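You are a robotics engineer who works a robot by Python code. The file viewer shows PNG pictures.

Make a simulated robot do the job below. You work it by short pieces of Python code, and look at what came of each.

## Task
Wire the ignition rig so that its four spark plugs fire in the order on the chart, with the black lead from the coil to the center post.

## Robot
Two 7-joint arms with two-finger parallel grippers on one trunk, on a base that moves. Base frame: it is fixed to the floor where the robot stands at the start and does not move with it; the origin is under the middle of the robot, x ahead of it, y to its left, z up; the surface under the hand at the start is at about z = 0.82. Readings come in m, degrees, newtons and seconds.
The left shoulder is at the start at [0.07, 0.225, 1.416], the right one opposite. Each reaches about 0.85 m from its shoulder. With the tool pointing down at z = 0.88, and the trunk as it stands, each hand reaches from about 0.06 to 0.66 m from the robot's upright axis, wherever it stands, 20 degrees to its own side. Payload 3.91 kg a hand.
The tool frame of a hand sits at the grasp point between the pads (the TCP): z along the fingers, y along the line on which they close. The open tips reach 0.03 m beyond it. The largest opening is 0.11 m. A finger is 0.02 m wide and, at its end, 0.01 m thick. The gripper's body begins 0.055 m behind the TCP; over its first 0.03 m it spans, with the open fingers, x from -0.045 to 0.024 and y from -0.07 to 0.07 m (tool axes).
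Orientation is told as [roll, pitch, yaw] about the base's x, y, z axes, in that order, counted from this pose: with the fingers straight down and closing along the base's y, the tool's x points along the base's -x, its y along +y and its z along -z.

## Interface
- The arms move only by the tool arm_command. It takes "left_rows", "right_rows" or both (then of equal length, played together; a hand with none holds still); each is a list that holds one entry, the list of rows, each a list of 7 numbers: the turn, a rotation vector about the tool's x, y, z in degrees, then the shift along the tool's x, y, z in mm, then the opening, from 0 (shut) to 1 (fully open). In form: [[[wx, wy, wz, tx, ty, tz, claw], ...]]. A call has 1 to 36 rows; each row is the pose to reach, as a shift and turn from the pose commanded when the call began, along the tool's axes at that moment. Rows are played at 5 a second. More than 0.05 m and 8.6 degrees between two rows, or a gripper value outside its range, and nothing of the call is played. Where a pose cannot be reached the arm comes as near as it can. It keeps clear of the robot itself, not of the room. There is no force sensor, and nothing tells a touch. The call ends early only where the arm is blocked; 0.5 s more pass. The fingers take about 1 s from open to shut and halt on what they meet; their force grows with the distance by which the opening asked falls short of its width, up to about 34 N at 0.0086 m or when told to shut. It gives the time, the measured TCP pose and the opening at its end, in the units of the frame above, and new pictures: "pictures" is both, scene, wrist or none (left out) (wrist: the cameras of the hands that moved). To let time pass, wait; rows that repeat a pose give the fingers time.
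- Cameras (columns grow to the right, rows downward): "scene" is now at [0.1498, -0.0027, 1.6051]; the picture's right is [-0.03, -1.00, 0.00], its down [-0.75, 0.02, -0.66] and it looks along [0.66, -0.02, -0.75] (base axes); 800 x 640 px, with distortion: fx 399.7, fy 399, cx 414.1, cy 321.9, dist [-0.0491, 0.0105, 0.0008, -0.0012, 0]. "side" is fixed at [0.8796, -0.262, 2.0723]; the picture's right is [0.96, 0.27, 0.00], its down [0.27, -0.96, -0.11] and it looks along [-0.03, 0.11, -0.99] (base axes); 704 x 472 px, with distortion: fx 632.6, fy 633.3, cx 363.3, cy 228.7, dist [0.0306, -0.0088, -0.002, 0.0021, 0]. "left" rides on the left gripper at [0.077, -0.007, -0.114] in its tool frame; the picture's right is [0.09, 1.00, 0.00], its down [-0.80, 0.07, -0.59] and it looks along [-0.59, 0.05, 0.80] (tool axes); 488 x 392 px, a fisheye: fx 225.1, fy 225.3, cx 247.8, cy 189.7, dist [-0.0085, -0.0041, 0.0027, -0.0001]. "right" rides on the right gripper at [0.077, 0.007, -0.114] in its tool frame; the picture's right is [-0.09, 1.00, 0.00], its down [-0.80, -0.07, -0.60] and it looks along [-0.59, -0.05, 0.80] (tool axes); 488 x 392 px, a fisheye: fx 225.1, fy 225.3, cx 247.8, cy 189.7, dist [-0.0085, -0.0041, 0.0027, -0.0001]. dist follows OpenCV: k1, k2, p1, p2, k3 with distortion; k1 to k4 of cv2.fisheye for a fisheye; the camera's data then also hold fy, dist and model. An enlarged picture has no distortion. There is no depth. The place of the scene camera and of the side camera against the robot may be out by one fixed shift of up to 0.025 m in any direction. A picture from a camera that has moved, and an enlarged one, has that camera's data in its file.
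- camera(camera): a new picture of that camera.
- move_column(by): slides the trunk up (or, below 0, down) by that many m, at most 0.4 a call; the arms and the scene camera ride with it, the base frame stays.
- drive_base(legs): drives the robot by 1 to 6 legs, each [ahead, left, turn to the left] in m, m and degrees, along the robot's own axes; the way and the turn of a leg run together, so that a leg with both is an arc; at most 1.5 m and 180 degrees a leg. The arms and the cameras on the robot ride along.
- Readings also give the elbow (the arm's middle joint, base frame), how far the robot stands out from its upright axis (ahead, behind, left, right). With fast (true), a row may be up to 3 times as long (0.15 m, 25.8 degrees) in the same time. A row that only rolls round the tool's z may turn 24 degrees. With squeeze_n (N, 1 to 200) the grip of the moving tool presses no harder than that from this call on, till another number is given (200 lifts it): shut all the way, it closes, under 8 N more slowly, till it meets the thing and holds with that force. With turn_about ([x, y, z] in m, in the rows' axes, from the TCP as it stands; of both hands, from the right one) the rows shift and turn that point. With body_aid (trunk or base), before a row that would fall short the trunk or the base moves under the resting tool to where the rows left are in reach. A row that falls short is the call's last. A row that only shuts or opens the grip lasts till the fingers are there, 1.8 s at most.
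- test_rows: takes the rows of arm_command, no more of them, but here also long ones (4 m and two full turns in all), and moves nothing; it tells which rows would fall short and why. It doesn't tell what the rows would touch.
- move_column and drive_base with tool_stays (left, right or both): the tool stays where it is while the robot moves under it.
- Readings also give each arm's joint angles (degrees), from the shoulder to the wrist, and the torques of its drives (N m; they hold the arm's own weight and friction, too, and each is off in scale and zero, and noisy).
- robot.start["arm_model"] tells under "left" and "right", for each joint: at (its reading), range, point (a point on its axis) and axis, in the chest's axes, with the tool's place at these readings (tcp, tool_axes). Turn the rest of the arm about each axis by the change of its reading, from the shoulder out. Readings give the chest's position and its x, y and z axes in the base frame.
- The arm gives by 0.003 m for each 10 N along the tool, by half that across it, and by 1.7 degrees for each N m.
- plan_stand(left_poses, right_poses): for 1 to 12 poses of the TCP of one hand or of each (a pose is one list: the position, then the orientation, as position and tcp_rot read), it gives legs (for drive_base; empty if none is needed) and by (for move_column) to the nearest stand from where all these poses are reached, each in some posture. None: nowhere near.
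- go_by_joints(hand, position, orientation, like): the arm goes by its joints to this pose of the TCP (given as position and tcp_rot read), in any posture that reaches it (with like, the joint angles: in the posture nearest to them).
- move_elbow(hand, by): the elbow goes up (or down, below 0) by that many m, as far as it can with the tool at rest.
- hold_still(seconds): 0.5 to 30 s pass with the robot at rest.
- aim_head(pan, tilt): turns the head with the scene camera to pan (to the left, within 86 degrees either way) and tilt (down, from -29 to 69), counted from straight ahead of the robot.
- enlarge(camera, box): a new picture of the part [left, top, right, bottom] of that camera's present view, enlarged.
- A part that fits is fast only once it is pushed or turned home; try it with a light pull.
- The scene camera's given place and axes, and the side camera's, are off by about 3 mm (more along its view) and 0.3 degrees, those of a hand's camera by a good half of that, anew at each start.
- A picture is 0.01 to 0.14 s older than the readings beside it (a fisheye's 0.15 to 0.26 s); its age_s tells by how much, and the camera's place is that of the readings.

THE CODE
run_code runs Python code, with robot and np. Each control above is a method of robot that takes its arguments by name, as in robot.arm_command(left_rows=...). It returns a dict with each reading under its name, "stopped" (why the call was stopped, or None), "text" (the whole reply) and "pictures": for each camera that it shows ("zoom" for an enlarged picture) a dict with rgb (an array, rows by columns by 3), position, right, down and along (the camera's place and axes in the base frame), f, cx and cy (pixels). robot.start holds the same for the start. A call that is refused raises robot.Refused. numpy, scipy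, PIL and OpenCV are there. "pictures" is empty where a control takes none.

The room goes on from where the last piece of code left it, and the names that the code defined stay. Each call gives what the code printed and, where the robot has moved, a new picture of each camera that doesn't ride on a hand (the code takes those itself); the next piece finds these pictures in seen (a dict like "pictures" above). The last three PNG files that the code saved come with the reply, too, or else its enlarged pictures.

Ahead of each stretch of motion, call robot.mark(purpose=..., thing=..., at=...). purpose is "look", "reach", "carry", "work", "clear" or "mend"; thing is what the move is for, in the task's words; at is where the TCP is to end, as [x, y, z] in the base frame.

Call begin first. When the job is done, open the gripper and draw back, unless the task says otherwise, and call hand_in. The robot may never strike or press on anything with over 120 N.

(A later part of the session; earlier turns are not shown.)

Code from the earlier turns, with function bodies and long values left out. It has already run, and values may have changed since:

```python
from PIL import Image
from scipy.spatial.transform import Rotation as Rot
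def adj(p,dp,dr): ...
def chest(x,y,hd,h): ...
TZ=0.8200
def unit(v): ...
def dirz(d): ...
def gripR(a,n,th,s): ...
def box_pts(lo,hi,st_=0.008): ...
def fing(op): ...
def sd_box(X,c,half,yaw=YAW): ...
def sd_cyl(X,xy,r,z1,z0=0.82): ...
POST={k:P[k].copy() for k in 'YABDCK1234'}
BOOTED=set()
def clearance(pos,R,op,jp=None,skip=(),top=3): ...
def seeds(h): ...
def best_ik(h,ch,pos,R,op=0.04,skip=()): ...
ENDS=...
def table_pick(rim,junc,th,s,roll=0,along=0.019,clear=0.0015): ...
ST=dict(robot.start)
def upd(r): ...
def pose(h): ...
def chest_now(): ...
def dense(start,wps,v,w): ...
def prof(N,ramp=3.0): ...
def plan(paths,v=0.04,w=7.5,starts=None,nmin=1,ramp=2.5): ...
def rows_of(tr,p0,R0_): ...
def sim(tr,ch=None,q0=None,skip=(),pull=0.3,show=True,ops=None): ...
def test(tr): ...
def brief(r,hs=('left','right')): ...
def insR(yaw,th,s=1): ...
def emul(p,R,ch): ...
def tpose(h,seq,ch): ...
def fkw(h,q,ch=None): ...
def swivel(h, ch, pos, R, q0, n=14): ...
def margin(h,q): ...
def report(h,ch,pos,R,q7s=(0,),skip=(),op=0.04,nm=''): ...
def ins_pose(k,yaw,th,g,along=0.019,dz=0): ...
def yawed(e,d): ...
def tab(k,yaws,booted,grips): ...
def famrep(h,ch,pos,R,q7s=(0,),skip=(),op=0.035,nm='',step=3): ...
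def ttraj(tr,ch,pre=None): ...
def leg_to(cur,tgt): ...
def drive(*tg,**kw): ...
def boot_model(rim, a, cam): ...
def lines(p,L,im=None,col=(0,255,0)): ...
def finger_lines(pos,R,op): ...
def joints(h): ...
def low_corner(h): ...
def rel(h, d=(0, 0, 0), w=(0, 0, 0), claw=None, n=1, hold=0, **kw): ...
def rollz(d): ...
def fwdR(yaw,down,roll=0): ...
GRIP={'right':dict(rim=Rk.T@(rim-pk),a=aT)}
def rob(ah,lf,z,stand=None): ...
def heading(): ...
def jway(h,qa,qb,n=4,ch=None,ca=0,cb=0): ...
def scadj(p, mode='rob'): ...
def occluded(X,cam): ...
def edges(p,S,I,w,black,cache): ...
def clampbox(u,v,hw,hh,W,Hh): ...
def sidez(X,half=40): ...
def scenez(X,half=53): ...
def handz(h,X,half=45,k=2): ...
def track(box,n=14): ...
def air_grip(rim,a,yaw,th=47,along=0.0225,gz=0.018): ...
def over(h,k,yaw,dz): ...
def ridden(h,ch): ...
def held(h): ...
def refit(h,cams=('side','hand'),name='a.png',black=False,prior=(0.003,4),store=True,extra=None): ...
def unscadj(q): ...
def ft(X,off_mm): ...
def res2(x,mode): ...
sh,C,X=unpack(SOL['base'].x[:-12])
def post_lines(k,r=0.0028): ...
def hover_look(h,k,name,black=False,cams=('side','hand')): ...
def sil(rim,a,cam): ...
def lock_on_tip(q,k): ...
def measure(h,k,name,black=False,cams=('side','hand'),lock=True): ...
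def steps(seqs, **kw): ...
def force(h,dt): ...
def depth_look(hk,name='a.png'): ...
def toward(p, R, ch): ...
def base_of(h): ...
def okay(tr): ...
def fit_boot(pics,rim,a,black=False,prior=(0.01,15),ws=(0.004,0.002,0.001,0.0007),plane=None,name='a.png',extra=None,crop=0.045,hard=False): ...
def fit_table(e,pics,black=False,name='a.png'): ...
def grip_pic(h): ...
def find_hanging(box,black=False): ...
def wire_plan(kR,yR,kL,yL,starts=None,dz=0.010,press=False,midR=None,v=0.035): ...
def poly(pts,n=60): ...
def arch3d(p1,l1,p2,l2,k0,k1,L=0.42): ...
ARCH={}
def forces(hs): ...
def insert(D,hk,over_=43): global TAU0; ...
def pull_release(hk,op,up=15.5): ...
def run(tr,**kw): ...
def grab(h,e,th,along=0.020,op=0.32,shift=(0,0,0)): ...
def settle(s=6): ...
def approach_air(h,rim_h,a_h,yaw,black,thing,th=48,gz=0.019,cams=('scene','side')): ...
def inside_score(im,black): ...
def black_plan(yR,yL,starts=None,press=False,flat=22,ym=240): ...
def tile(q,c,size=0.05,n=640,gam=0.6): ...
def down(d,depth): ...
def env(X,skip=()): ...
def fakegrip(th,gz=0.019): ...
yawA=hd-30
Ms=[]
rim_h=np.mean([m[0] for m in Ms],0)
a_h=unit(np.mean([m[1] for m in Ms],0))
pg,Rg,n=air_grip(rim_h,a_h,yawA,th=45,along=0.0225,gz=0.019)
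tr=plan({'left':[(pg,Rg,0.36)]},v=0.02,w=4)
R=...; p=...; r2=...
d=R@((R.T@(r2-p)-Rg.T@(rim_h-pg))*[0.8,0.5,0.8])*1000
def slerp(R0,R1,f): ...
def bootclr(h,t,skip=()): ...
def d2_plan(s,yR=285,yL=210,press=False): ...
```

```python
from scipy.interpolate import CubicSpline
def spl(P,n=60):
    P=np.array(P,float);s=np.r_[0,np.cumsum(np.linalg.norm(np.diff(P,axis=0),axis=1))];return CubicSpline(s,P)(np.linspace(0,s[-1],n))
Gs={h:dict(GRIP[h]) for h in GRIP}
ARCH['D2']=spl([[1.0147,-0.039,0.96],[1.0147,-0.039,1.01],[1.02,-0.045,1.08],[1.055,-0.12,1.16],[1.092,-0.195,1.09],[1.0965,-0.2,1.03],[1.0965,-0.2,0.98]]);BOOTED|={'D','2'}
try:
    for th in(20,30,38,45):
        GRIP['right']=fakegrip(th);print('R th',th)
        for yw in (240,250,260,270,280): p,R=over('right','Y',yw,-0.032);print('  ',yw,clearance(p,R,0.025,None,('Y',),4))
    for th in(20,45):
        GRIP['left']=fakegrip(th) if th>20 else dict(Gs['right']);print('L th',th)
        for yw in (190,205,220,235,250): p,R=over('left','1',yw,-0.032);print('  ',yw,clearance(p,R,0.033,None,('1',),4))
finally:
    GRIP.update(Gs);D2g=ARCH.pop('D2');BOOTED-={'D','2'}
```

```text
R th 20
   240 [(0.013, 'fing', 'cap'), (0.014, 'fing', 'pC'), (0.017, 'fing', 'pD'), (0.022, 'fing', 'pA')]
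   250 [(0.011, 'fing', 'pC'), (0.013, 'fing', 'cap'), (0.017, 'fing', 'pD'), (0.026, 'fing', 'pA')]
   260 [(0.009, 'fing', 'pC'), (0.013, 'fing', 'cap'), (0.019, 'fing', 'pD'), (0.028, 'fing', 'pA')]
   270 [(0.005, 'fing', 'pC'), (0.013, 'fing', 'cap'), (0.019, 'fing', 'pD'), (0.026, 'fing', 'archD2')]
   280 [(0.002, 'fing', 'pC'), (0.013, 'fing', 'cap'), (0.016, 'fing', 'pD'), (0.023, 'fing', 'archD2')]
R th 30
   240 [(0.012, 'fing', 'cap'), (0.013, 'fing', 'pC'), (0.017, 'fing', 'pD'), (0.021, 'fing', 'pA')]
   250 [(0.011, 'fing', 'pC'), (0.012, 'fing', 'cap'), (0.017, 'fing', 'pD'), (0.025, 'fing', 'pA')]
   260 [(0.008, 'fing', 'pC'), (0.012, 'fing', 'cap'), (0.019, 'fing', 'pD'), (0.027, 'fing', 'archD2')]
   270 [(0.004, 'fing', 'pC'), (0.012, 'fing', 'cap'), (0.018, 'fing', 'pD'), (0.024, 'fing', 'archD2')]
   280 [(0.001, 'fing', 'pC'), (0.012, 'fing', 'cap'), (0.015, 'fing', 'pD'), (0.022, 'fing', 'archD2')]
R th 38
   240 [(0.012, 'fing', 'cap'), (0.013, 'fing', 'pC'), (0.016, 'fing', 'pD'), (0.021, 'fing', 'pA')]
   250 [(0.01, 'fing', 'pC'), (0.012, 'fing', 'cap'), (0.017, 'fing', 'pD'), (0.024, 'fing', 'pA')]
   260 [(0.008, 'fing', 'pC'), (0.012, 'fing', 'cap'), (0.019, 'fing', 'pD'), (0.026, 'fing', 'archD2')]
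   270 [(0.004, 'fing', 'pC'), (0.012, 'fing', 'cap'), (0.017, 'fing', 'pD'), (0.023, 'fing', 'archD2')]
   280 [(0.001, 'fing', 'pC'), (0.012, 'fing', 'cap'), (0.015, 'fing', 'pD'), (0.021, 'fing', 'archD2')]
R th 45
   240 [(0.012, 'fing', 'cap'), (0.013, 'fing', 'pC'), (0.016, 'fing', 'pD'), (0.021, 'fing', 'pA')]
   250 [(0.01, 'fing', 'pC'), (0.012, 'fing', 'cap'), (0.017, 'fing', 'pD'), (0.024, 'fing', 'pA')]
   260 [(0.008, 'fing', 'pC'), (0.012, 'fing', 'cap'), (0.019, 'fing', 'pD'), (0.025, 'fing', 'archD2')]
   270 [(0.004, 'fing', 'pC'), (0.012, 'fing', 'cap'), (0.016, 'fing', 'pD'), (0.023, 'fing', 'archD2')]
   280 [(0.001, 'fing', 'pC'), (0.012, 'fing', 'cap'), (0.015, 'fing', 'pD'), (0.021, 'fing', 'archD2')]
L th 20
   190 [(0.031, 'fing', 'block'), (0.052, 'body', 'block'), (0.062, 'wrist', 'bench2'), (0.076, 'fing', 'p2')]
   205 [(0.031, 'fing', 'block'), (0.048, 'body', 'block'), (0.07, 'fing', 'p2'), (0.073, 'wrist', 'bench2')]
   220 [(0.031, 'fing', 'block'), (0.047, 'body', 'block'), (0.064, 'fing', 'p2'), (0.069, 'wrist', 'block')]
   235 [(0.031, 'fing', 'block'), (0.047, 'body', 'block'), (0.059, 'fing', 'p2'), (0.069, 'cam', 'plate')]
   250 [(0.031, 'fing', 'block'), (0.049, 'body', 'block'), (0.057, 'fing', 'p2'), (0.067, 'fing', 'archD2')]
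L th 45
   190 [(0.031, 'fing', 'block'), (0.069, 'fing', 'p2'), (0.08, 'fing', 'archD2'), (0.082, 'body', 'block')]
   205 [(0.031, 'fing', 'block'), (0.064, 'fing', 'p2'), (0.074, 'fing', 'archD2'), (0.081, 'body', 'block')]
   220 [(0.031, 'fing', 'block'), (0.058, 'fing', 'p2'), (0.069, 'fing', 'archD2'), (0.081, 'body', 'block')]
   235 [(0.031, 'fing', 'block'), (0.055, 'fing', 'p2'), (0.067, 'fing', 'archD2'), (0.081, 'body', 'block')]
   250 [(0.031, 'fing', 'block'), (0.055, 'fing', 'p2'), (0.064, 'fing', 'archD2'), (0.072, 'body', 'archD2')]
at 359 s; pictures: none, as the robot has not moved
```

```python
def r4_sim(S,verbose=True):
    ch=chest(*S,0);s={h:ridden(h,ch) for h in('left','right')};t=d2_plan(s,press=True);q=sim(t,ch=ch,skip=('D','2'),pull=0.05,show=False)
    Gs={h:dict(GRIP[h]) for h in GRIP};ARCH['D2']=D2g;BOOTED.update({'D','2'})
    try:
        pl,Rl,_=t['left'][-1];pr,Rr,_=t['right'][-1]
        pk,Rk,gk=table_pick(*ENDS['R4n'],20,1,along=0.020,clear=0.0)
        hdS=S[2]
        park=rob(0.43,-0.16,1.22,S);Rp=insR(hdS+25,45)
        wL=[(pl-Rl[:,2]*0.06,Rl,0.3),(np.array([1.27,-0.06,1.06]),slerp(Rl,Rk,0.35),0.34),(pk+[0,-0.01,0.09],Rk,0.34),(pk,Rk,0.34)]
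        wR=[(pr-Rr[:,2]*0.06+[0,0,0.01],Rr,0.25),(pr-Rr[:,2]*0.08+[-0.03,0,0.15],slerp(Rr,Rp,0.6),0.4),(park,Rp,0.45)]
        t1=plan({'left':wL,'right':wR},starts={'left':(pl,Rl,0.3),'right':(pr,Rr,0.225)});print('-- to pick');q=sim(t1,ch=ch,q0=q,skip=('D','2'),pull=0.05)
        pup=rob(0.64,0.27,1.54,S);Rup=fwdR(hdS,10,58)
        wL=[(pk+[0,-0.005,0.06],Rk,0),(rob(0.42,0.30,1.10,S),slerp(Rk,Rup,0.42),0),(rob(0.55,0.30,1.33,S),slerp(Rk,Rup,0.8),0),(pup,Rup,0)]
        t2=plan({'left':wL},starts={'left':(pk,Rk,0)},v=0.03);print('-- lift',np.round(pup,3));q.update(sim(t2,ch=ch,q0=q,pull=0.05))
        GRIP['left']=dict(Gs['right']);rh=rob(0.64,0.125,1.165,S);print('hang',rh)
        pg,Rg,n=air_grip(rh,np.array([0,0,-1.]),hdS+30,th=45,along=0.0225,gz=0.019)
        t3=plan({'right':[(pg-n*0.05,Rg,0.42),(pg,Rg,0.4)]},starts={'right':(park,Rp,0.45)});print('-- take');q.update(sim(t3,ch=ch,q0=q,pull=0.05))
        GRIP['right']=dict(rim=Rg.T@(rh-pg),a=Rg.T@np.array([0,0,-1.]))
        p1,R1=over('left','1',220,0.01);pY,RY=over('right','Y',250,0.01)
        wL=[(np.array([1.27,-0.21,1.33]),slerp(Rup,R1,0.55),0),(p1+[0.01,0,0.09],R1,0),(p1,R1,0),(p1-[0,0,.042],R1,0)]
        wR=[(np.array([1.10,-0.03,1.20]),slerp(Rg,RY,0.5),0),(pY+[0.005,0.015,0.08],RY,0),(pY,RY,0),(pY-[0,0,.042],RY,0)]
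        t4=plan({'left':wL,'right':wR},starts={'left':(pup,Rup,0),'right':(pg,Rg,0)});print('-- wire');q=sim(t4,ch=ch,q0=q,skip=('Y','1'),pull=0.05)
    finally:
        GRIP.update(Gs);ARCH.pop('D2');BOOTED.difference_update({'D','2'})
for S in [(1.10,0.48,-100),(1.15,0.49,-102)]:
    print('=====',S);r4_sim(S)
```

```text
===== (1.1, 0.48, -100)
-- to pick
left 20 rows err 0.0 limit margin 2 q [ 45.  50. -90.  85. -66.  -9. 137.] elbow [1.5  0.19 1.27] [(('fing', 'table'), (-0.0, 19)), (('fing', 'archD2'), (0.013, 1)), (('body', 'archD2'), (0.024, 0)), (('body', 'p1'), (0.032, 0))]
right 20 rows err 0.0 limit margin 1 q [ 55.  74. -53. 143. -61. -30. 119.] elbow [0.57 0.41 1.37] [(('fing', 'cap'), (0.013, 0)), (('fing', 'archD2'), (0.017, 0)), (('fing', 'pC'), (0.018, 0)), (('fing', 'pY'), (0.028, 1))]
between arms 0.147 0
-- lift [ 1.255 -0.197  1.54 ]
left 29 rows err 0.0 limit margin 2 q [113.  63. -81. 106. -51. -33.  61.] elbow [1.54 0.19 1.48] [(('body', 'table'), (0.079, 0)), (('body', 'bench2'), (0.1, 0)), (('body', 'plate'), (0.101, 0)), (('wrist', 'bench2'), (0.126, 2))]
hang [ 1.112 -0.172  1.165]
-- take
right 12 rows err 0.0 limit margin 2 q [ 75.   8. -73.  75. -54. -38. 103.] elbow [0.79 0.17 1.34] [(('fing', 'archD2'), (0.011, 8)), (('fing', 'archA3'), (0.022, 9)), (('fing', 'archB4'), (0.057, 7)), (('body', 'archD2'), (0.059, 10))]
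-- wire
left 18 rows err 0.0 limit margin 34 q [ 46.  43. -94.  59.  22.  22.  72.] elbow [1.47 0.18 1.25] [(('fing', 'block'), (0.031, 17)), (('body', 'block'), (0.047, 17)), (('fing', 'p2'), (0.067, 16)), (('fing', 'archD2'), (0.073, 15))]
right 18 rows err 0.0369 limit margin 5 q [ 53.   5. -98.  74. -32. -73. 135.] elbow [0.82 0.22 1.23] [(('fing', 'pC'), (0.01, 15)), (('fing', 'cap'), (0.012, 17)), (('fing', 'archCK'), (0.014, 14)), (('fing', 'pD'), (0.021, 15))]
between arms 0.125 15
===== (1.15, 0.49, -102)
-- to pick
left 20 rows err 0.0 limit margin 4 q [ 48.  45. -93.  84. -65.  -8. 144.] elbow [1.51 0.17 1.26] [(('fing', 'table'), (-0.0, 19)), (('fing', 'archD2'), (0.013, 1)), (('body', 'archD2'), (0.024, 0)), (('body', 'p1'), (0.032, 0))]
right 20 rows err 0.0 limit margin 2 q [ 49.  72. -47. 142. -63. -31. 119.] elbow [0.62 0.44 1.36] [(('fing', 'cap'), (0.013, 0)), (('fing', 'archD2'), (0.017, 0)), (('fing', 'pC'), (0.017, 0)), (('fing', 'pY'), (0.028, 1))]
between arms 0.147 0
-- lift [ 1.281 -0.192  1.54 ]
left 30 rows err 0.0 limit margin 3 q [114.  63. -83. 106. -51. -33.  61.] elbow [1.58 0.19 1.48] [(('body', 'table'), (0.078, 0)), (('body', 'bench2'), (0.1, 0)), (('body', 'plate'), (0.101, 0)), (('fing', 'bench2'), (0.122, 7))]
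hang [ 1.1392 -0.162   1.165 ]
-- take
right 12 rows err 0.0 limit margin 2 q [ 73.   8. -72.  75. -54. -39. 102.] elbow [0.83 0.19 1.34] [(('fing', 'archD2'), (0.03, 8)), (('fing', 'archA3'), (0.036, 9)), (('body', 'archD2'), (0.059, 11)), (('fing', 'archB4'), (0.079, 7))]
-- wire
left 18 rows err 0.0 limit margin 34 q [ 47.  40. -94.  59.  22.  18.  72.] elbow [1.49 0.17 1.25] [(('fing', 'block'), (0.031, 17)), (('body', 'block'), (0.047, 17)), (('fing', 'p2'), (0.067, 16)), (('fing', 'archD2'), (0.073, 15))]
right 18 rows err 0.0175 limit margin 2 q [  57.    9. -101.   77.  -33.  -68.  137.] elbow [0.84 0.23 1.25] [(('fing', 'pC'), (0.01, 15)), (('fing', 'cap'), (0.012, 17)), (('fing', 'archCK'), (0.014, 14)), (('fing', 'pD'), (0.021, 15))]
between arms 0.125 15
at 359 s; pictures: none, as the robot has not moved
```

```python
S=(1.12,0.49,-101)
# clearance of the ridden arms along the drive
c0=np.array(ST['robot x, y, heading']);w=[]
for f in np.linspace(0,1,9):
    ch=chest(*(c0+(np.array(S)-c0)*f),0);s={h:ridden(h,ch) for h in('left','right')}
    w.append((bootclr('left',[s['left']])[0],clearance(s['left'][0],s['left'][1],0.018)[0]))
print(w)
ch=chest(*S,0);robot.mark(purpose='carry',thing='red lead (post to plug 2)',at=ridden('left',ch)[0].tolist())
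drive(S);print(ST['left_opening'],ST['right_opening'])
```

```text
[(('wall', (0.138, 0)), (0.101, 'cam', 'archB4')), (('archB4', (0.148, 0)), (0.093, 'cam', 'archB4')), (('archB4', (0.133, 0)), (0.088, 'cam', 'archB4')), (('archB4', (0.119, 0)), (0.087, 'cam', 'archB4')), (('archB4', (0.107, 0)), (0.091, 'cam', 'archB4')), (('archB4', (0.099, 0)), (0.09, 'body', 'archB4')), (('archB4', (0.096, 0)), (0.089, 'body', 'archB4')), (('archB4', (0.1, 0)), (0.093, 'fing', 'archB4')), (('archCK', (0.098, 0)), (0.102, 'fing', 'archB4'))]
t 361.7 stopped: None
  left [0.8704, -0.0817, 1.1978] [4.5, -43.6, -133.8] op 0.0156 q [62.1, 1.5, -57.4, 77.3, -58.7, -56.7, 91.5] elb [1.2703, 0.1096, 1.2838]
  right [0.7171, -0.0703, 1.5414] [-80.4, -31.4, -17.8] op 0.0155 q [72.9, 56.5, -28.1, 110.1, -65.3, -45.8, 48.3] elb [0.6102, 0.3371, 1.381]
[1.1203, 0.4841, -100.5] [1.1171, 0.4791, 1.4138] [0.652, 0.265, 0.291, 0.552]
0.0156 0.0155
at 362 s; pictures: scene, side
```

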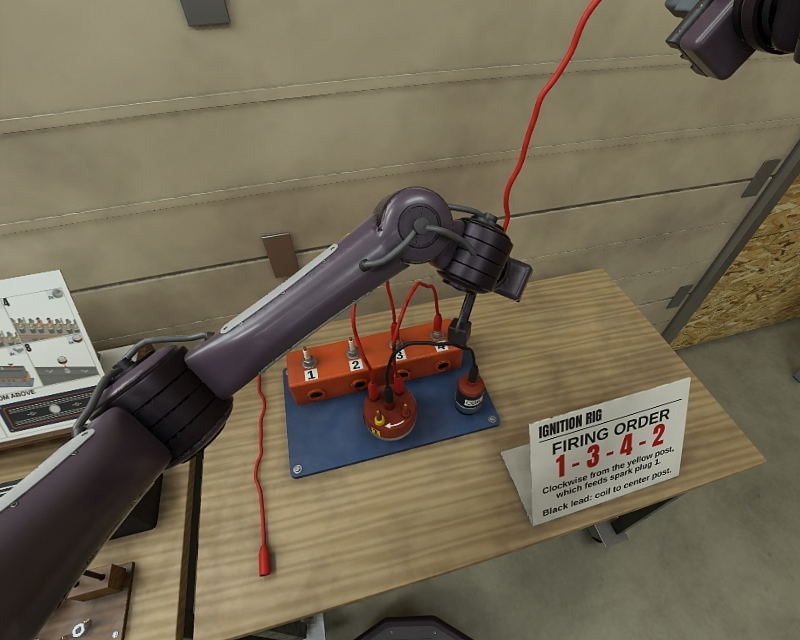

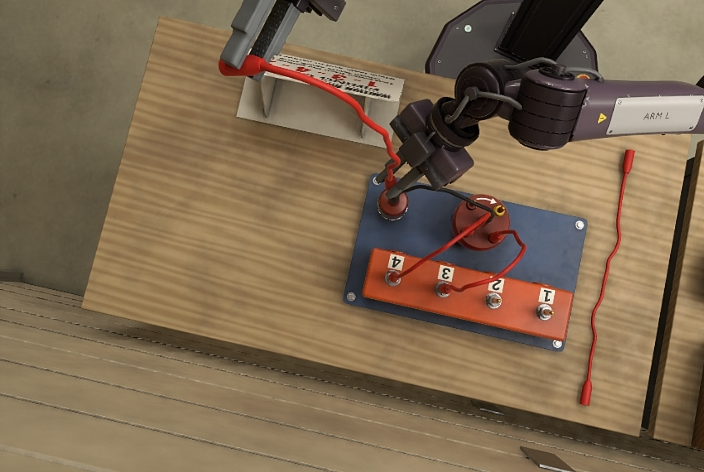

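```python
q=scenez((POST['D']+POST['Y'])/2+[0,-0.02,0]);im=None
for k in POST: im=lines(q,post_lines(k),im,(0,255,255)) if im is not None else lines(q,post_lines(k),None,(0,255,255))
Image.fromarray(im).save('a.png')
s={h:(*pose(h),0) for h in('left','right')}
tr=d2_plan(s);sim(tr,skip=('D','2'),pull=0.05);print(bootclr('left',tr['left'],('2',)),bootclr('right',tr['right'],('D',)));okay(tr)
print(np.round([np.r_[a[0],b[0]] for a,b in zip(tr['left'],tr['right'])],3))
```

```text
right 22 rows err 0.0 limit margin 17 q [ 32.  33. -92.  90.  39. -22.  48.] elbow [0.71 0.35 1.19] [(('fing', 'archCK'), (0.015, 21)), (('fing', 'pC'), (0.018, 21)), (('fing', 'archB4'), (0.032, 21)), (('fing', 'archA3'), (0.091, 16))]
left 22 rows err 0.0 limit margin 16 q [ 49.  29. -54.  60. -44.  -7.  43.] elbow [1.41 0.14 1.25] [(('body', 'archA3'), (0.022, 18)), (('fing', 'archA3'), (0.051, 14)), (('wrist', 'archA3'), (0.054, 20)), (('fing', 'archB4'), (0.075, 3))]
between arms 0.104 6
[('block', (0.061, 21)), ('archA3', (0.063, 9)), ('archB4', (0.071, 4))] [('archCK', (0.016, 21)), ('pC', (0.019, 21)), ('archB4', (0.03, 21))]
every row is in reach
[[ 0.873 -0.085  1.201  0.722 -0.071  1.537]
 [ 0.881 -0.096  1.21   0.737 -0.072  1.522]
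 [ 0.895 -0.113  1.223  0.76  -0.073  1.499]
 [ 0.912 -0.13   1.236  0.784 -0.074  1.474]
 [ 0.931 -0.146  1.246  0.808 -0.074  1.449]
 [ 0.952 -0.161  1.253  0.83  -0.075  1.423]
 [ 0.976 -0.173  1.255  0.852 -0.075  1.396]
 [ 1.002 -0.182  1.253  0.873 -0.075  1.368]
 [ 1.028 -0.19   1.251  0.893 -0.075  1.34 ]
 [ 1.054 -0.196  1.247  0.913 -0.072  1.312]
 [ 1.079 -0.202  1.242  0.931 -0.061  1.285]
 [ 1.105 -0.208  1.235  0.949 -0.045  1.259]
 [ 1.123 -0.21   1.217  0.965 -0.028  1.234]
 [ 1.128 -0.209  1.19   0.979 -0.011  1.207]
 [ 1.131 -0.208  1.164  0.991  0.001  1.177]
 [ 1.132 -0.207  1.137  0.998  0.005  1.144]
 [ 1.131 -0.205  1.11   1.002  0.003  1.11 ]
 [ 1.123 -0.199  1.085  1.004 -0.001  1.075]
 [ 1.114 -0.194  1.06   1.006 -0.006  1.041]
 [ 1.11  -0.194  1.034  1.008 -0.011  1.009]
 [ 1.108 -0.194  1.018  1.008 -0.015  0.988]
 [ 1.107 -0.194  1.013  1.009 -0.017  0.982]]
at 370 s; pictures: scene, side, a.png
```

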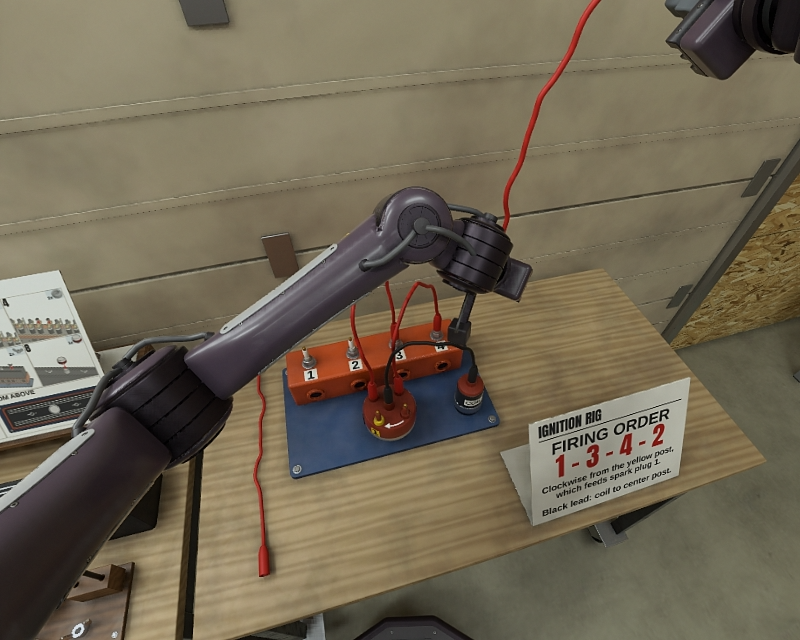

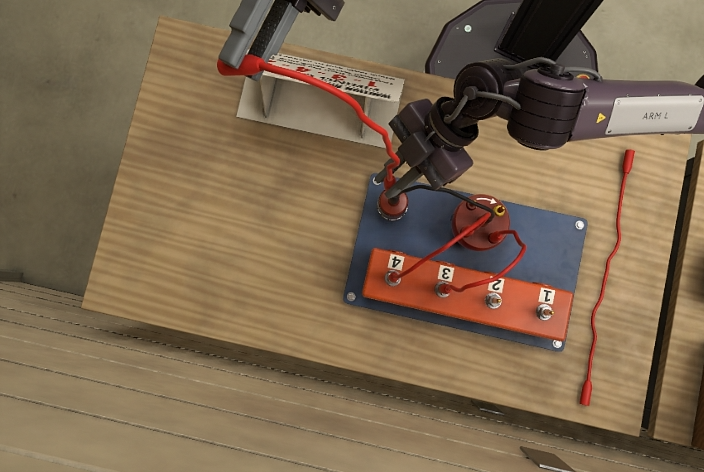

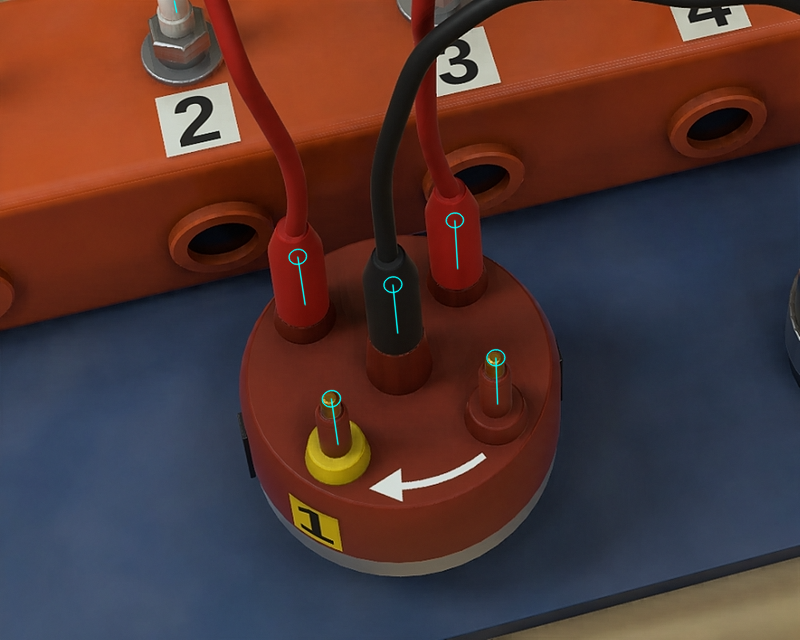

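```python
robot.mark(purpose='carry',thing='red lead (post to plug 2)',at=tr['right'][-1][0].tolist())
run(tr)
print(ST['left_opening'],ST['right_opening'])
dR,aR=measure('right','D','a.png',cams=('side','hand','scene'))
dL,aL=measure('left','2','b.png',cams=('side','hand'))
```

```text
t 375.2 stopped: None
  right [1.0094, -0.0159, 0.9812] [0.0, -72.2, -74.9] op 0.0155 q [32.9, 33.2, -93.2, 90.9, 40.4, -22.7, 47.4] elb [0.7162, 0.3463, 1.1921]
  left [1.1076, -0.1959, 1.0147] [0.1, -44.3, -150.2] op 0.0156 q [45.1, 26.7, -44.9, 60.5, -48.1, -12.0, 37.9] elb [1.41, 0.1507, 1.2324]
  err right [ 0.8  0.7 -0.4] mm [0.07 0.02 0.1 ]
  err left [ 0.3 -1.8  1.9] mm [-0.07 -0.03 -0.13]
0.0156 0.0155
tip D size mm [6.8 9.1] cam shift [-1.9 -0.5  1.9]
no tip
boot rim [ 1.0149 -0.0403  0.9539] axis [ 0.0009 -0.0141 -0.9999] tilt 0.8 moved [-0.6 -1.9 -0.4  0.3  0.8] sd [0.11 0.21 0.1  0.3  0.42] n [30, 30, 20]
right D rim-tip mm [ 0.3 -1.1  9.2] by readings [0.8 0.8 9.6]
tip 2 size mm [ 6.7 10.5] cam shift [-0.4 -0.7  1.4]
boot rim [ 1.0961 -0.2011  0.9801] axis [ 0.0106  0.0109 -0.9999] tilt 0.9 moved [-0.6  1.1 -0.1  0.3 -0.8] sd [0.11 0.1  0.09 0.26 0.27] n [36, 41]
left 2 rim-tip mm [-0.4 -0.7 11.8] by readings [ 0.3 -1.8 11.9]
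at 375 s; pictures: scene, side, a.png, b.png
```

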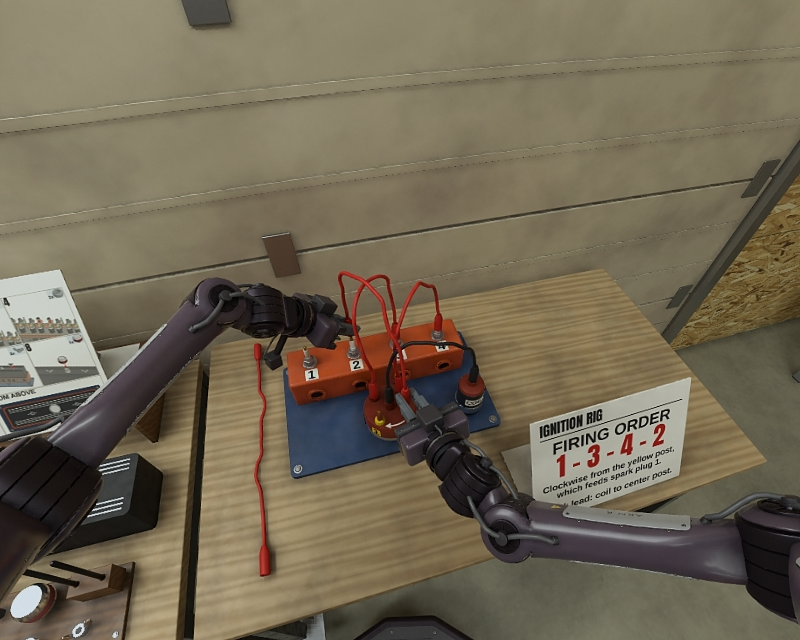

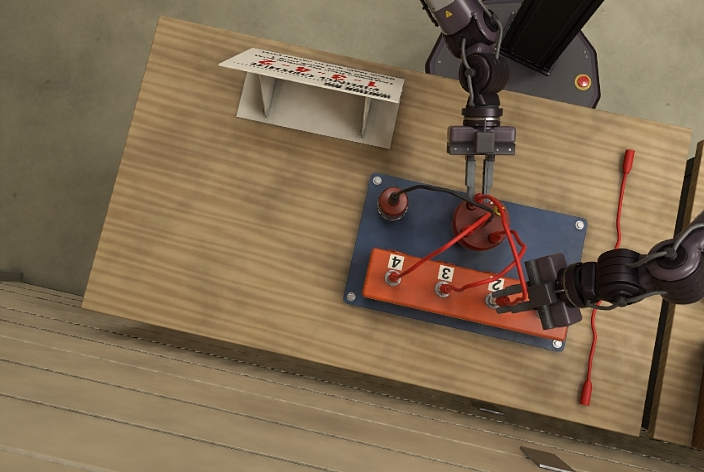

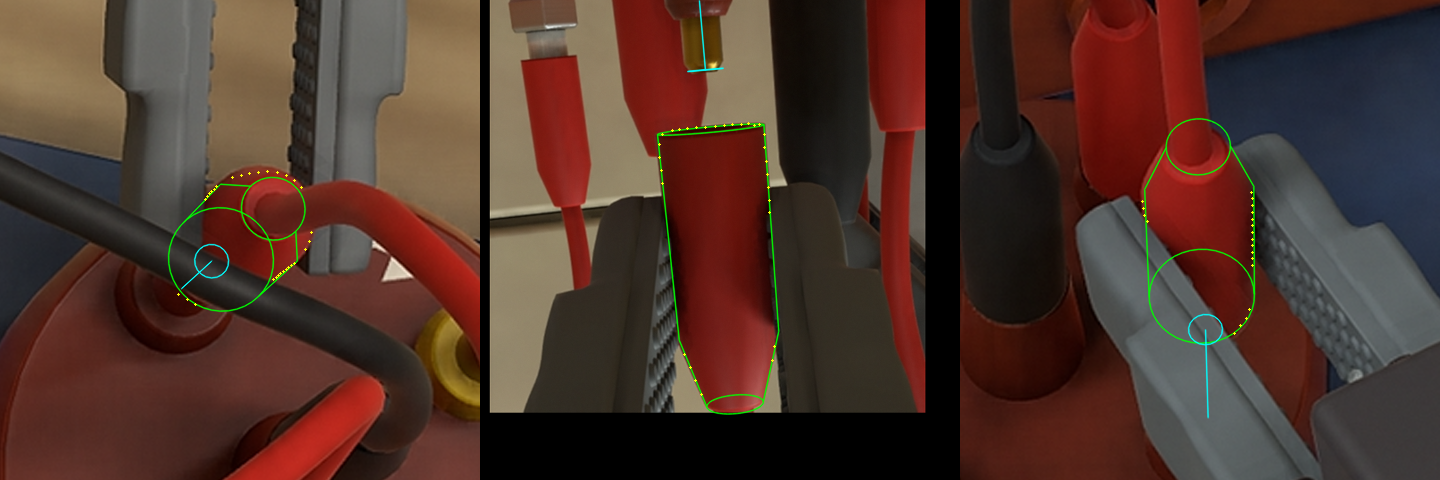

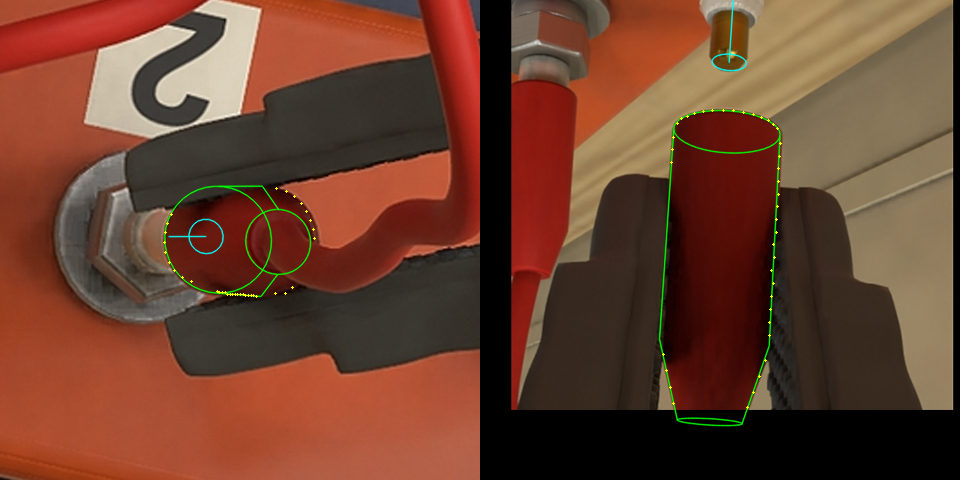

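```python
hover_look('right','D','a.png',cams=('left','scene'))
hover_look('left','2','b.png',cams=('scene','right'))
```

```text
right rim - tip (mm) [0.8 0.8 9.6] axis [-0.0003  0.0012 -1.    ]
left rim - tip (mm) [ 0.3 -1.8 11.9] axis [ 0.0005 -0.0012 -1.    ]
at 375 s; pictures: a.png, b.png
```

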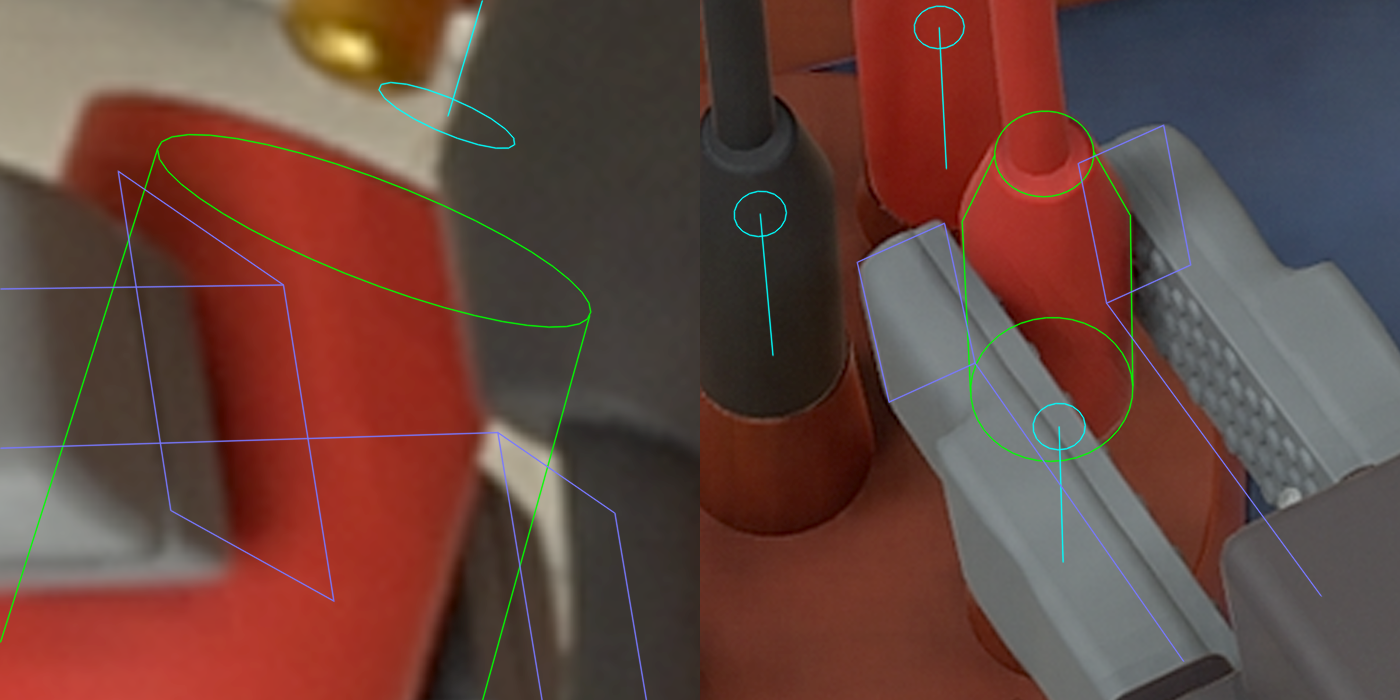

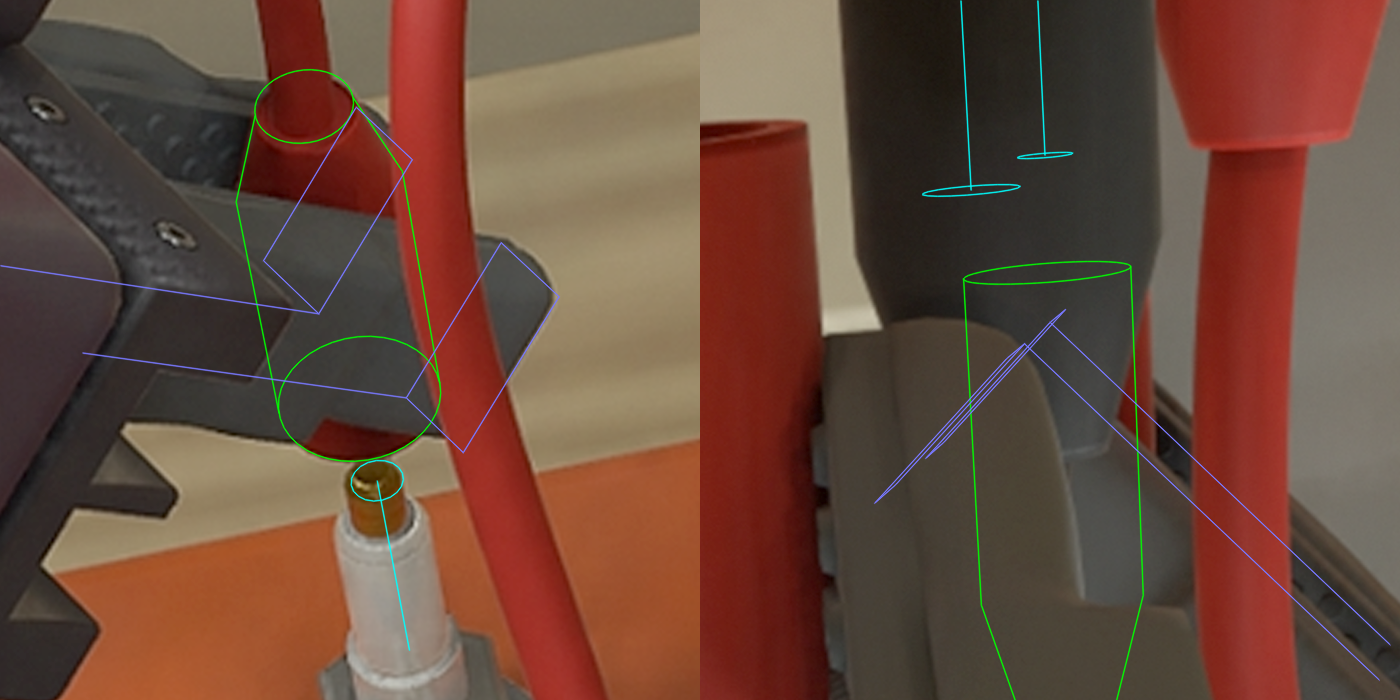

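```python
robot.mark(purpose='work',thing='press boots onto distributor post and spark plug 2',at=(pose('right')[0]-[0,0,0.042]).tolist())
insert({'right':np.array([0.3,-0.6,9.3])/1000,'left':np.array([-0.3,-0.7,11.8])/1000},[('right','D'),('left','2')],over_=42)
```

```text
t 377.5 stopped None
  right moved [ -0.1   0.7 -26.7] asked [ -0.3   0.6 -29.3] turn [-0.2 -0.1 -0.1] op 0.0155 tau [8.98, 0.02, 5.14, 4.84, 0.91, 0.35, 0.21] dF [-2.7  4.6  6.2]
  left moved [  0.6   1.6 -29.7] asked [  0.3   0.7 -31.8] turn [-0.2 -0.1  0.2] op 0.0156 tau [14.49, -0.72, 4.05, 5.68, 0.14, 0.6, -0.03] dF [ 3.2 -1.   4.9]
   right force since hover [-2.7  4.6  6.2]
   left force since hover [ 3.2 -1.   4.9]
lag {'right': np.float64(2.6000000000000547), 'left': np.float64(2.100000000000051)}
t 378.9 stopped None
  right moved [  0.    0.6 -13.6] asked [  0.   0. -22.] turn [-1.2 -0.6  0.3] op 0.0155 tau [3.23, 2.09, 1.05, -0.81, -2.18, -1.51, 0.23] dF [-2.   7.1 18.9]
  left moved [  0.2   0.2 -13.2] asked [  0.   0. -22.] turn [-0.5  0.6 -0.1] op 0.0156 tau [6.92, -1.55, -0.53, 2.31, -1.06, -0.48, -0.08] dF [ 3.3  1.2 13.8]
   right force since hover [-4.7 11.7 25.2]
   left force since hover [ 6.4  0.1 18.7]
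at 379 s; pictures: scene, side, a.png
```

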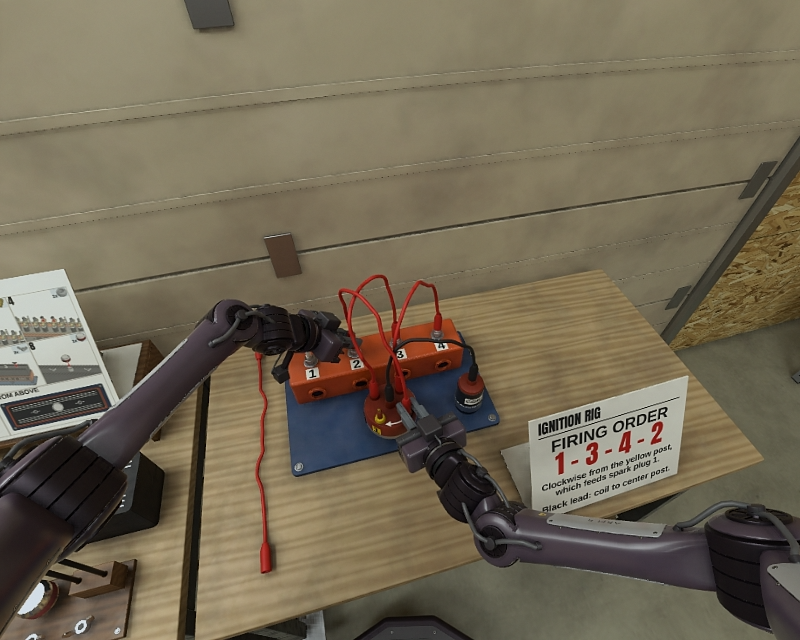

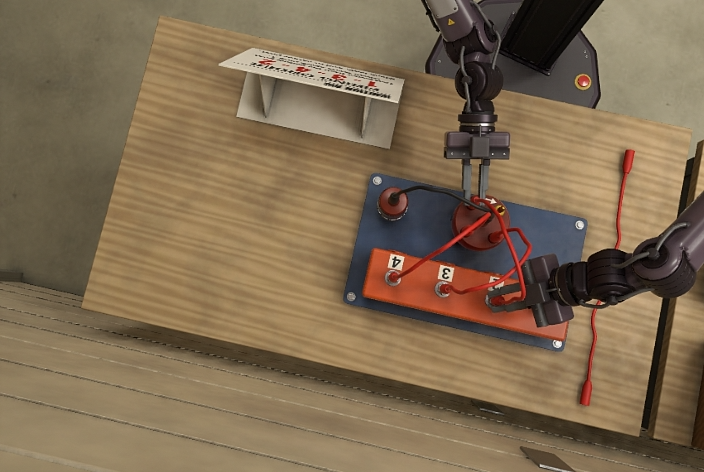

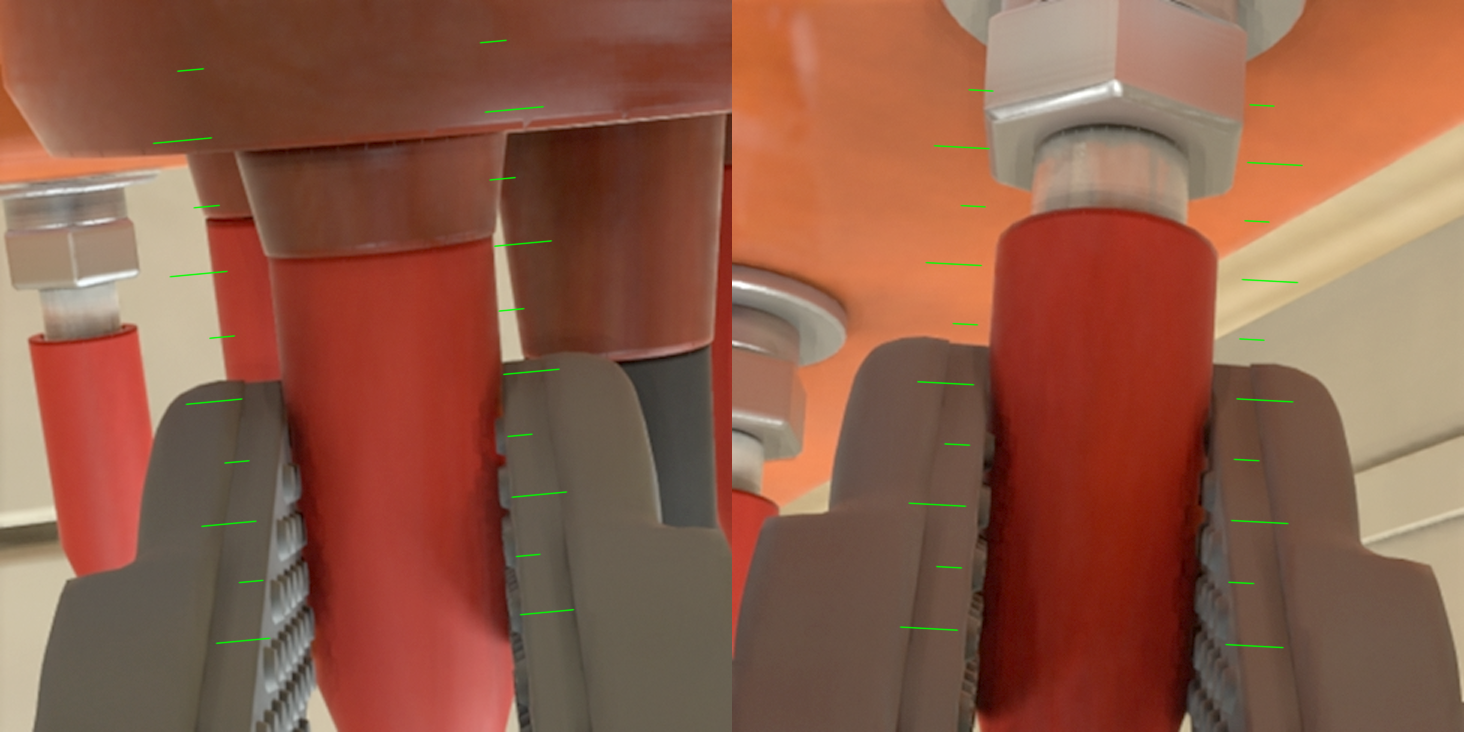

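```python
robot.mark(purpose='work',thing='light pull on the seated boots',at=pose('right')[0].tolist())
pull_release([('right','D'),('left','2')],{'right':0.24,'left':0.3},up=15)
```

```text
t 380.0 stopped None
  right moved [ 0.4 -1.8  1.5] asked [ 0  0 15] turn [1.9 0.8 0. ] op 0.0155 tau [12.65, 0.11, 8.3, 6.89, 3.27, 1.22, 0.03] dF [  5.3  -9.6 -29.4]
  left moved [-0.2 -0.5  0.2] asked [ 0  0 15] turn [ 1.  -0.7 -0.1] op 0.0156 tau [19.52, 0.9, 7.04, 7.24, 1.44, 0.99, 0.0] dF [ -6.1   0.1 -21.7]
   right force since hover [ 0.5  1.8 -4.2]
   left force since hover [ 0.4  0.1 -2.9]
rise {'right': np.float64(1.5000000000000568), 'left': np.float64(0.19999999999997797)}
t 381.3 stopped None
  right moved [-1.7 -1.6  0.3] asked [ 0  0 -4] turn [-0.6 -0.1 -0.2] op 0.0265 tau [9.49, -0.72, 5.7, 5.31, 1.57, 0.71, 0.23] dF [-3.5  2.7  8.7]
  left moved [-1.7  0.5 -2. ] asked [ 0  0 -4] turn [-0.1  0.1 -0. ] op 0.0326 tau [17.84, 1.0, 5.36, 5.85, 0.85, 0.66, -0.11] dF [0.4 0.3 3.8]
at 381 s; pictures: scene, side, b.png
```

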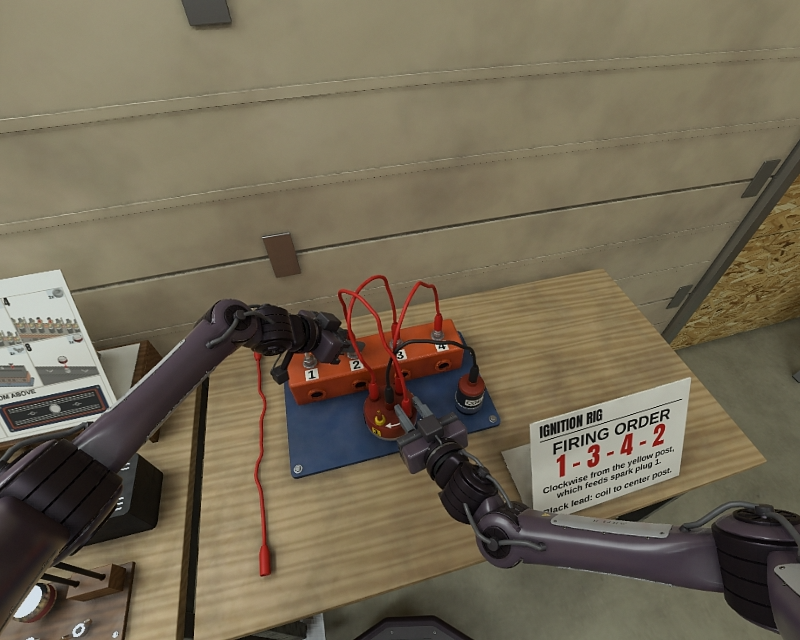

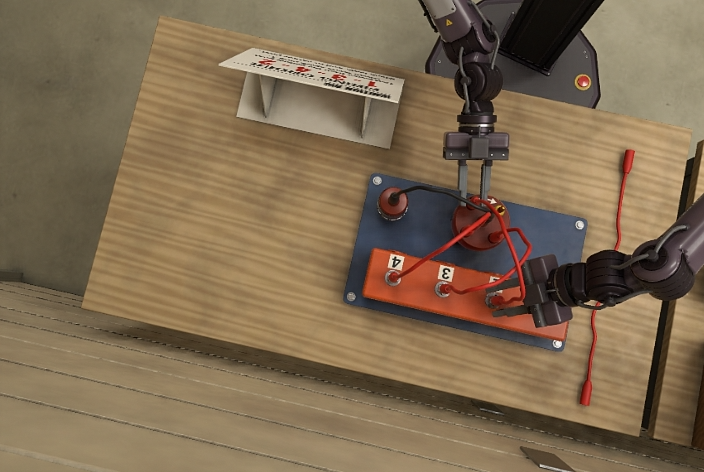

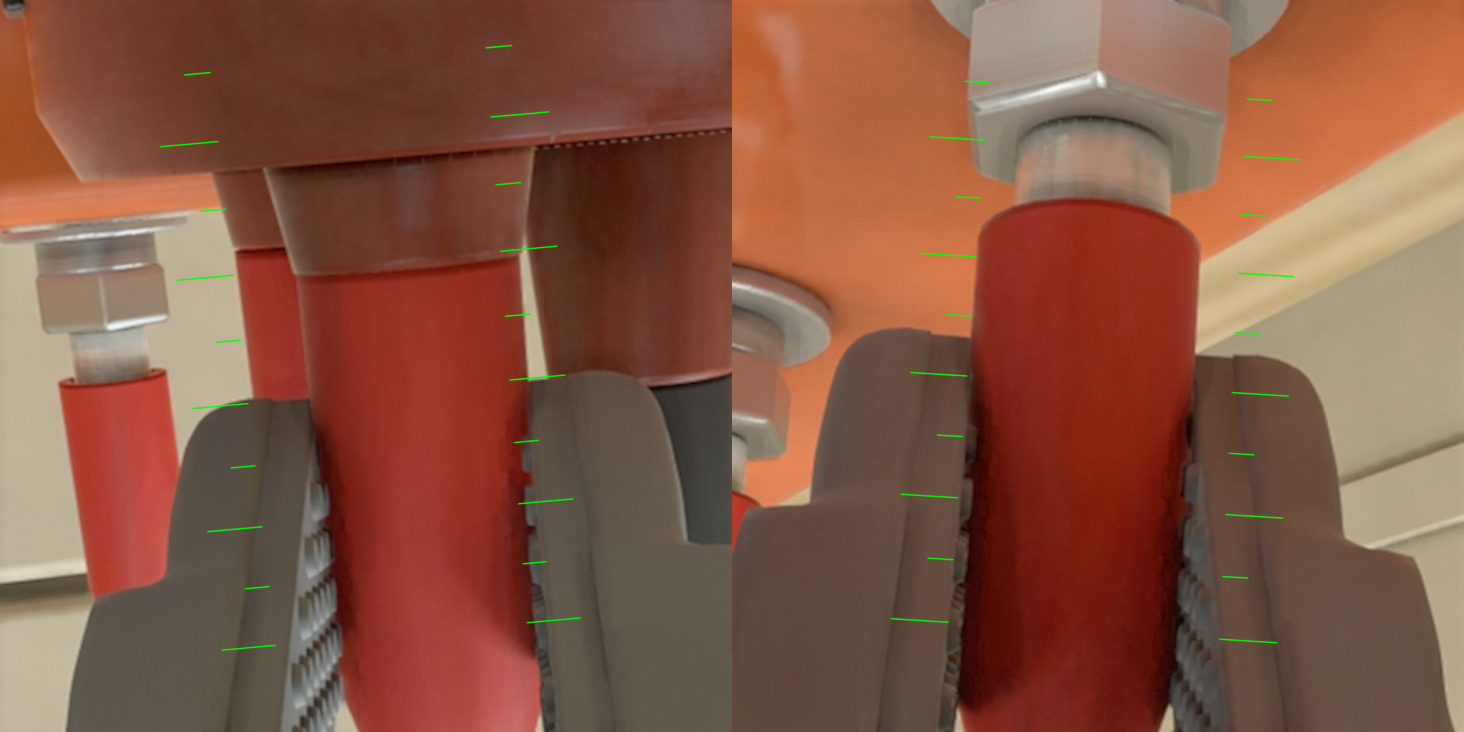

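```python
p1=robot.enlarge(camera='scene',box=[315,265,475,425])['pictures']['zoom'];Image.fromarray(p1['rgb']).save('a.png')
p2=robot.enlarge(camera='side',box=[430,180,570,320])['pictures']['zoom'];Image.fromarray(p2['rgb']).save('b.png')
print(p1['rgb'].shape,p2['rgb'].shape)
```

```text
(640, 800, 3) (474, 704, 3)
at 381 s; pictures: a.png, b.png
```

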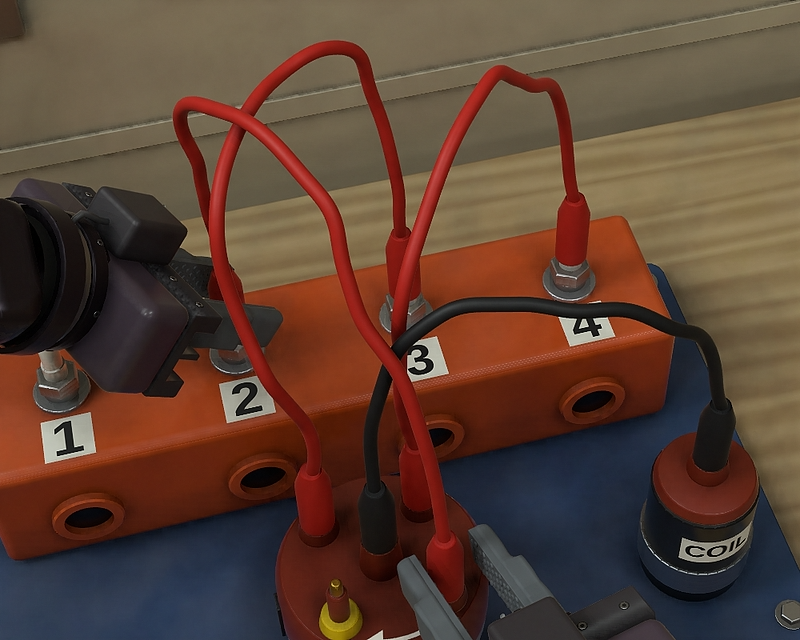

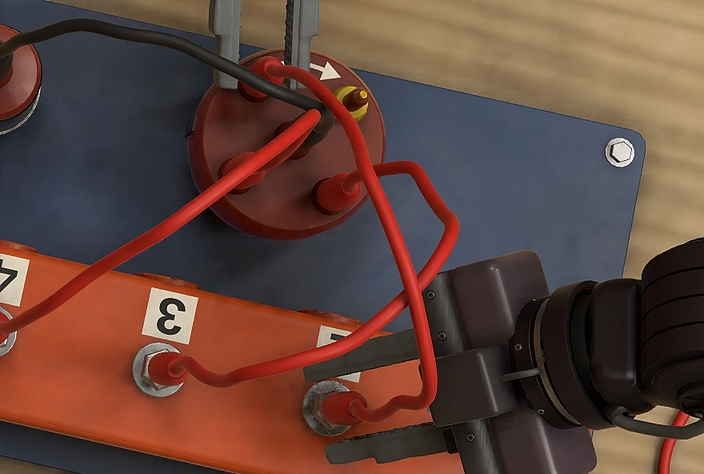

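```python
l1=[(443,535),(432,480),(418,420),(400,375),(372,340),(350,285),(338,235),(325,200),(285,155),(245,120),(205,104),(185,106),(180,125),(196,160),(203,205),(218,250),(226,270)]
l2=[(274,69),(305,78),(338,110),(360,145),(372,185),(395,235),(414,290),(426,350),(430,390),(420,403),(398,402),(378,414),(358,410)]
ARCH['D2']=arch3d(scadj(p1),l1,adj(p2,*C['side']),l2,'D','2',L=0.41)
X=np.r_[ENDS['R4n'][0],TZ+0.009]+[0,-0.02,0]
r_,a_=fit_table('R4n',[scenez(X),sidez(X)],name='a.png');print(ENDS['R4n'])
```

```text
arch D 2 cost 27.1
[[ 1.015 -0.039  0.96 ]
 [ 1.02  -0.049  1.016]
 [ 1.033 -0.069  1.068]
 [ 1.045 -0.097  1.116]
 [ 1.068 -0.14   1.139]
 [ 1.097 -0.184  1.119]
 [ 1.099 -0.197  1.055]
 [ 1.096 -0.2    0.983]]
boot rim [1.302  0.166  0.8287] axis [-0.0461  0.9989  0.    ] tilt 90.0 moved [ 2.  -1.3  0.   1.  -4.3] sd [0.09 0.06 5.   7.77 1.91] n [51, 14]
(array([1.302, 0.166]), array([1.3042, 0.1191]))
at 381 s; pictures: a.png
```

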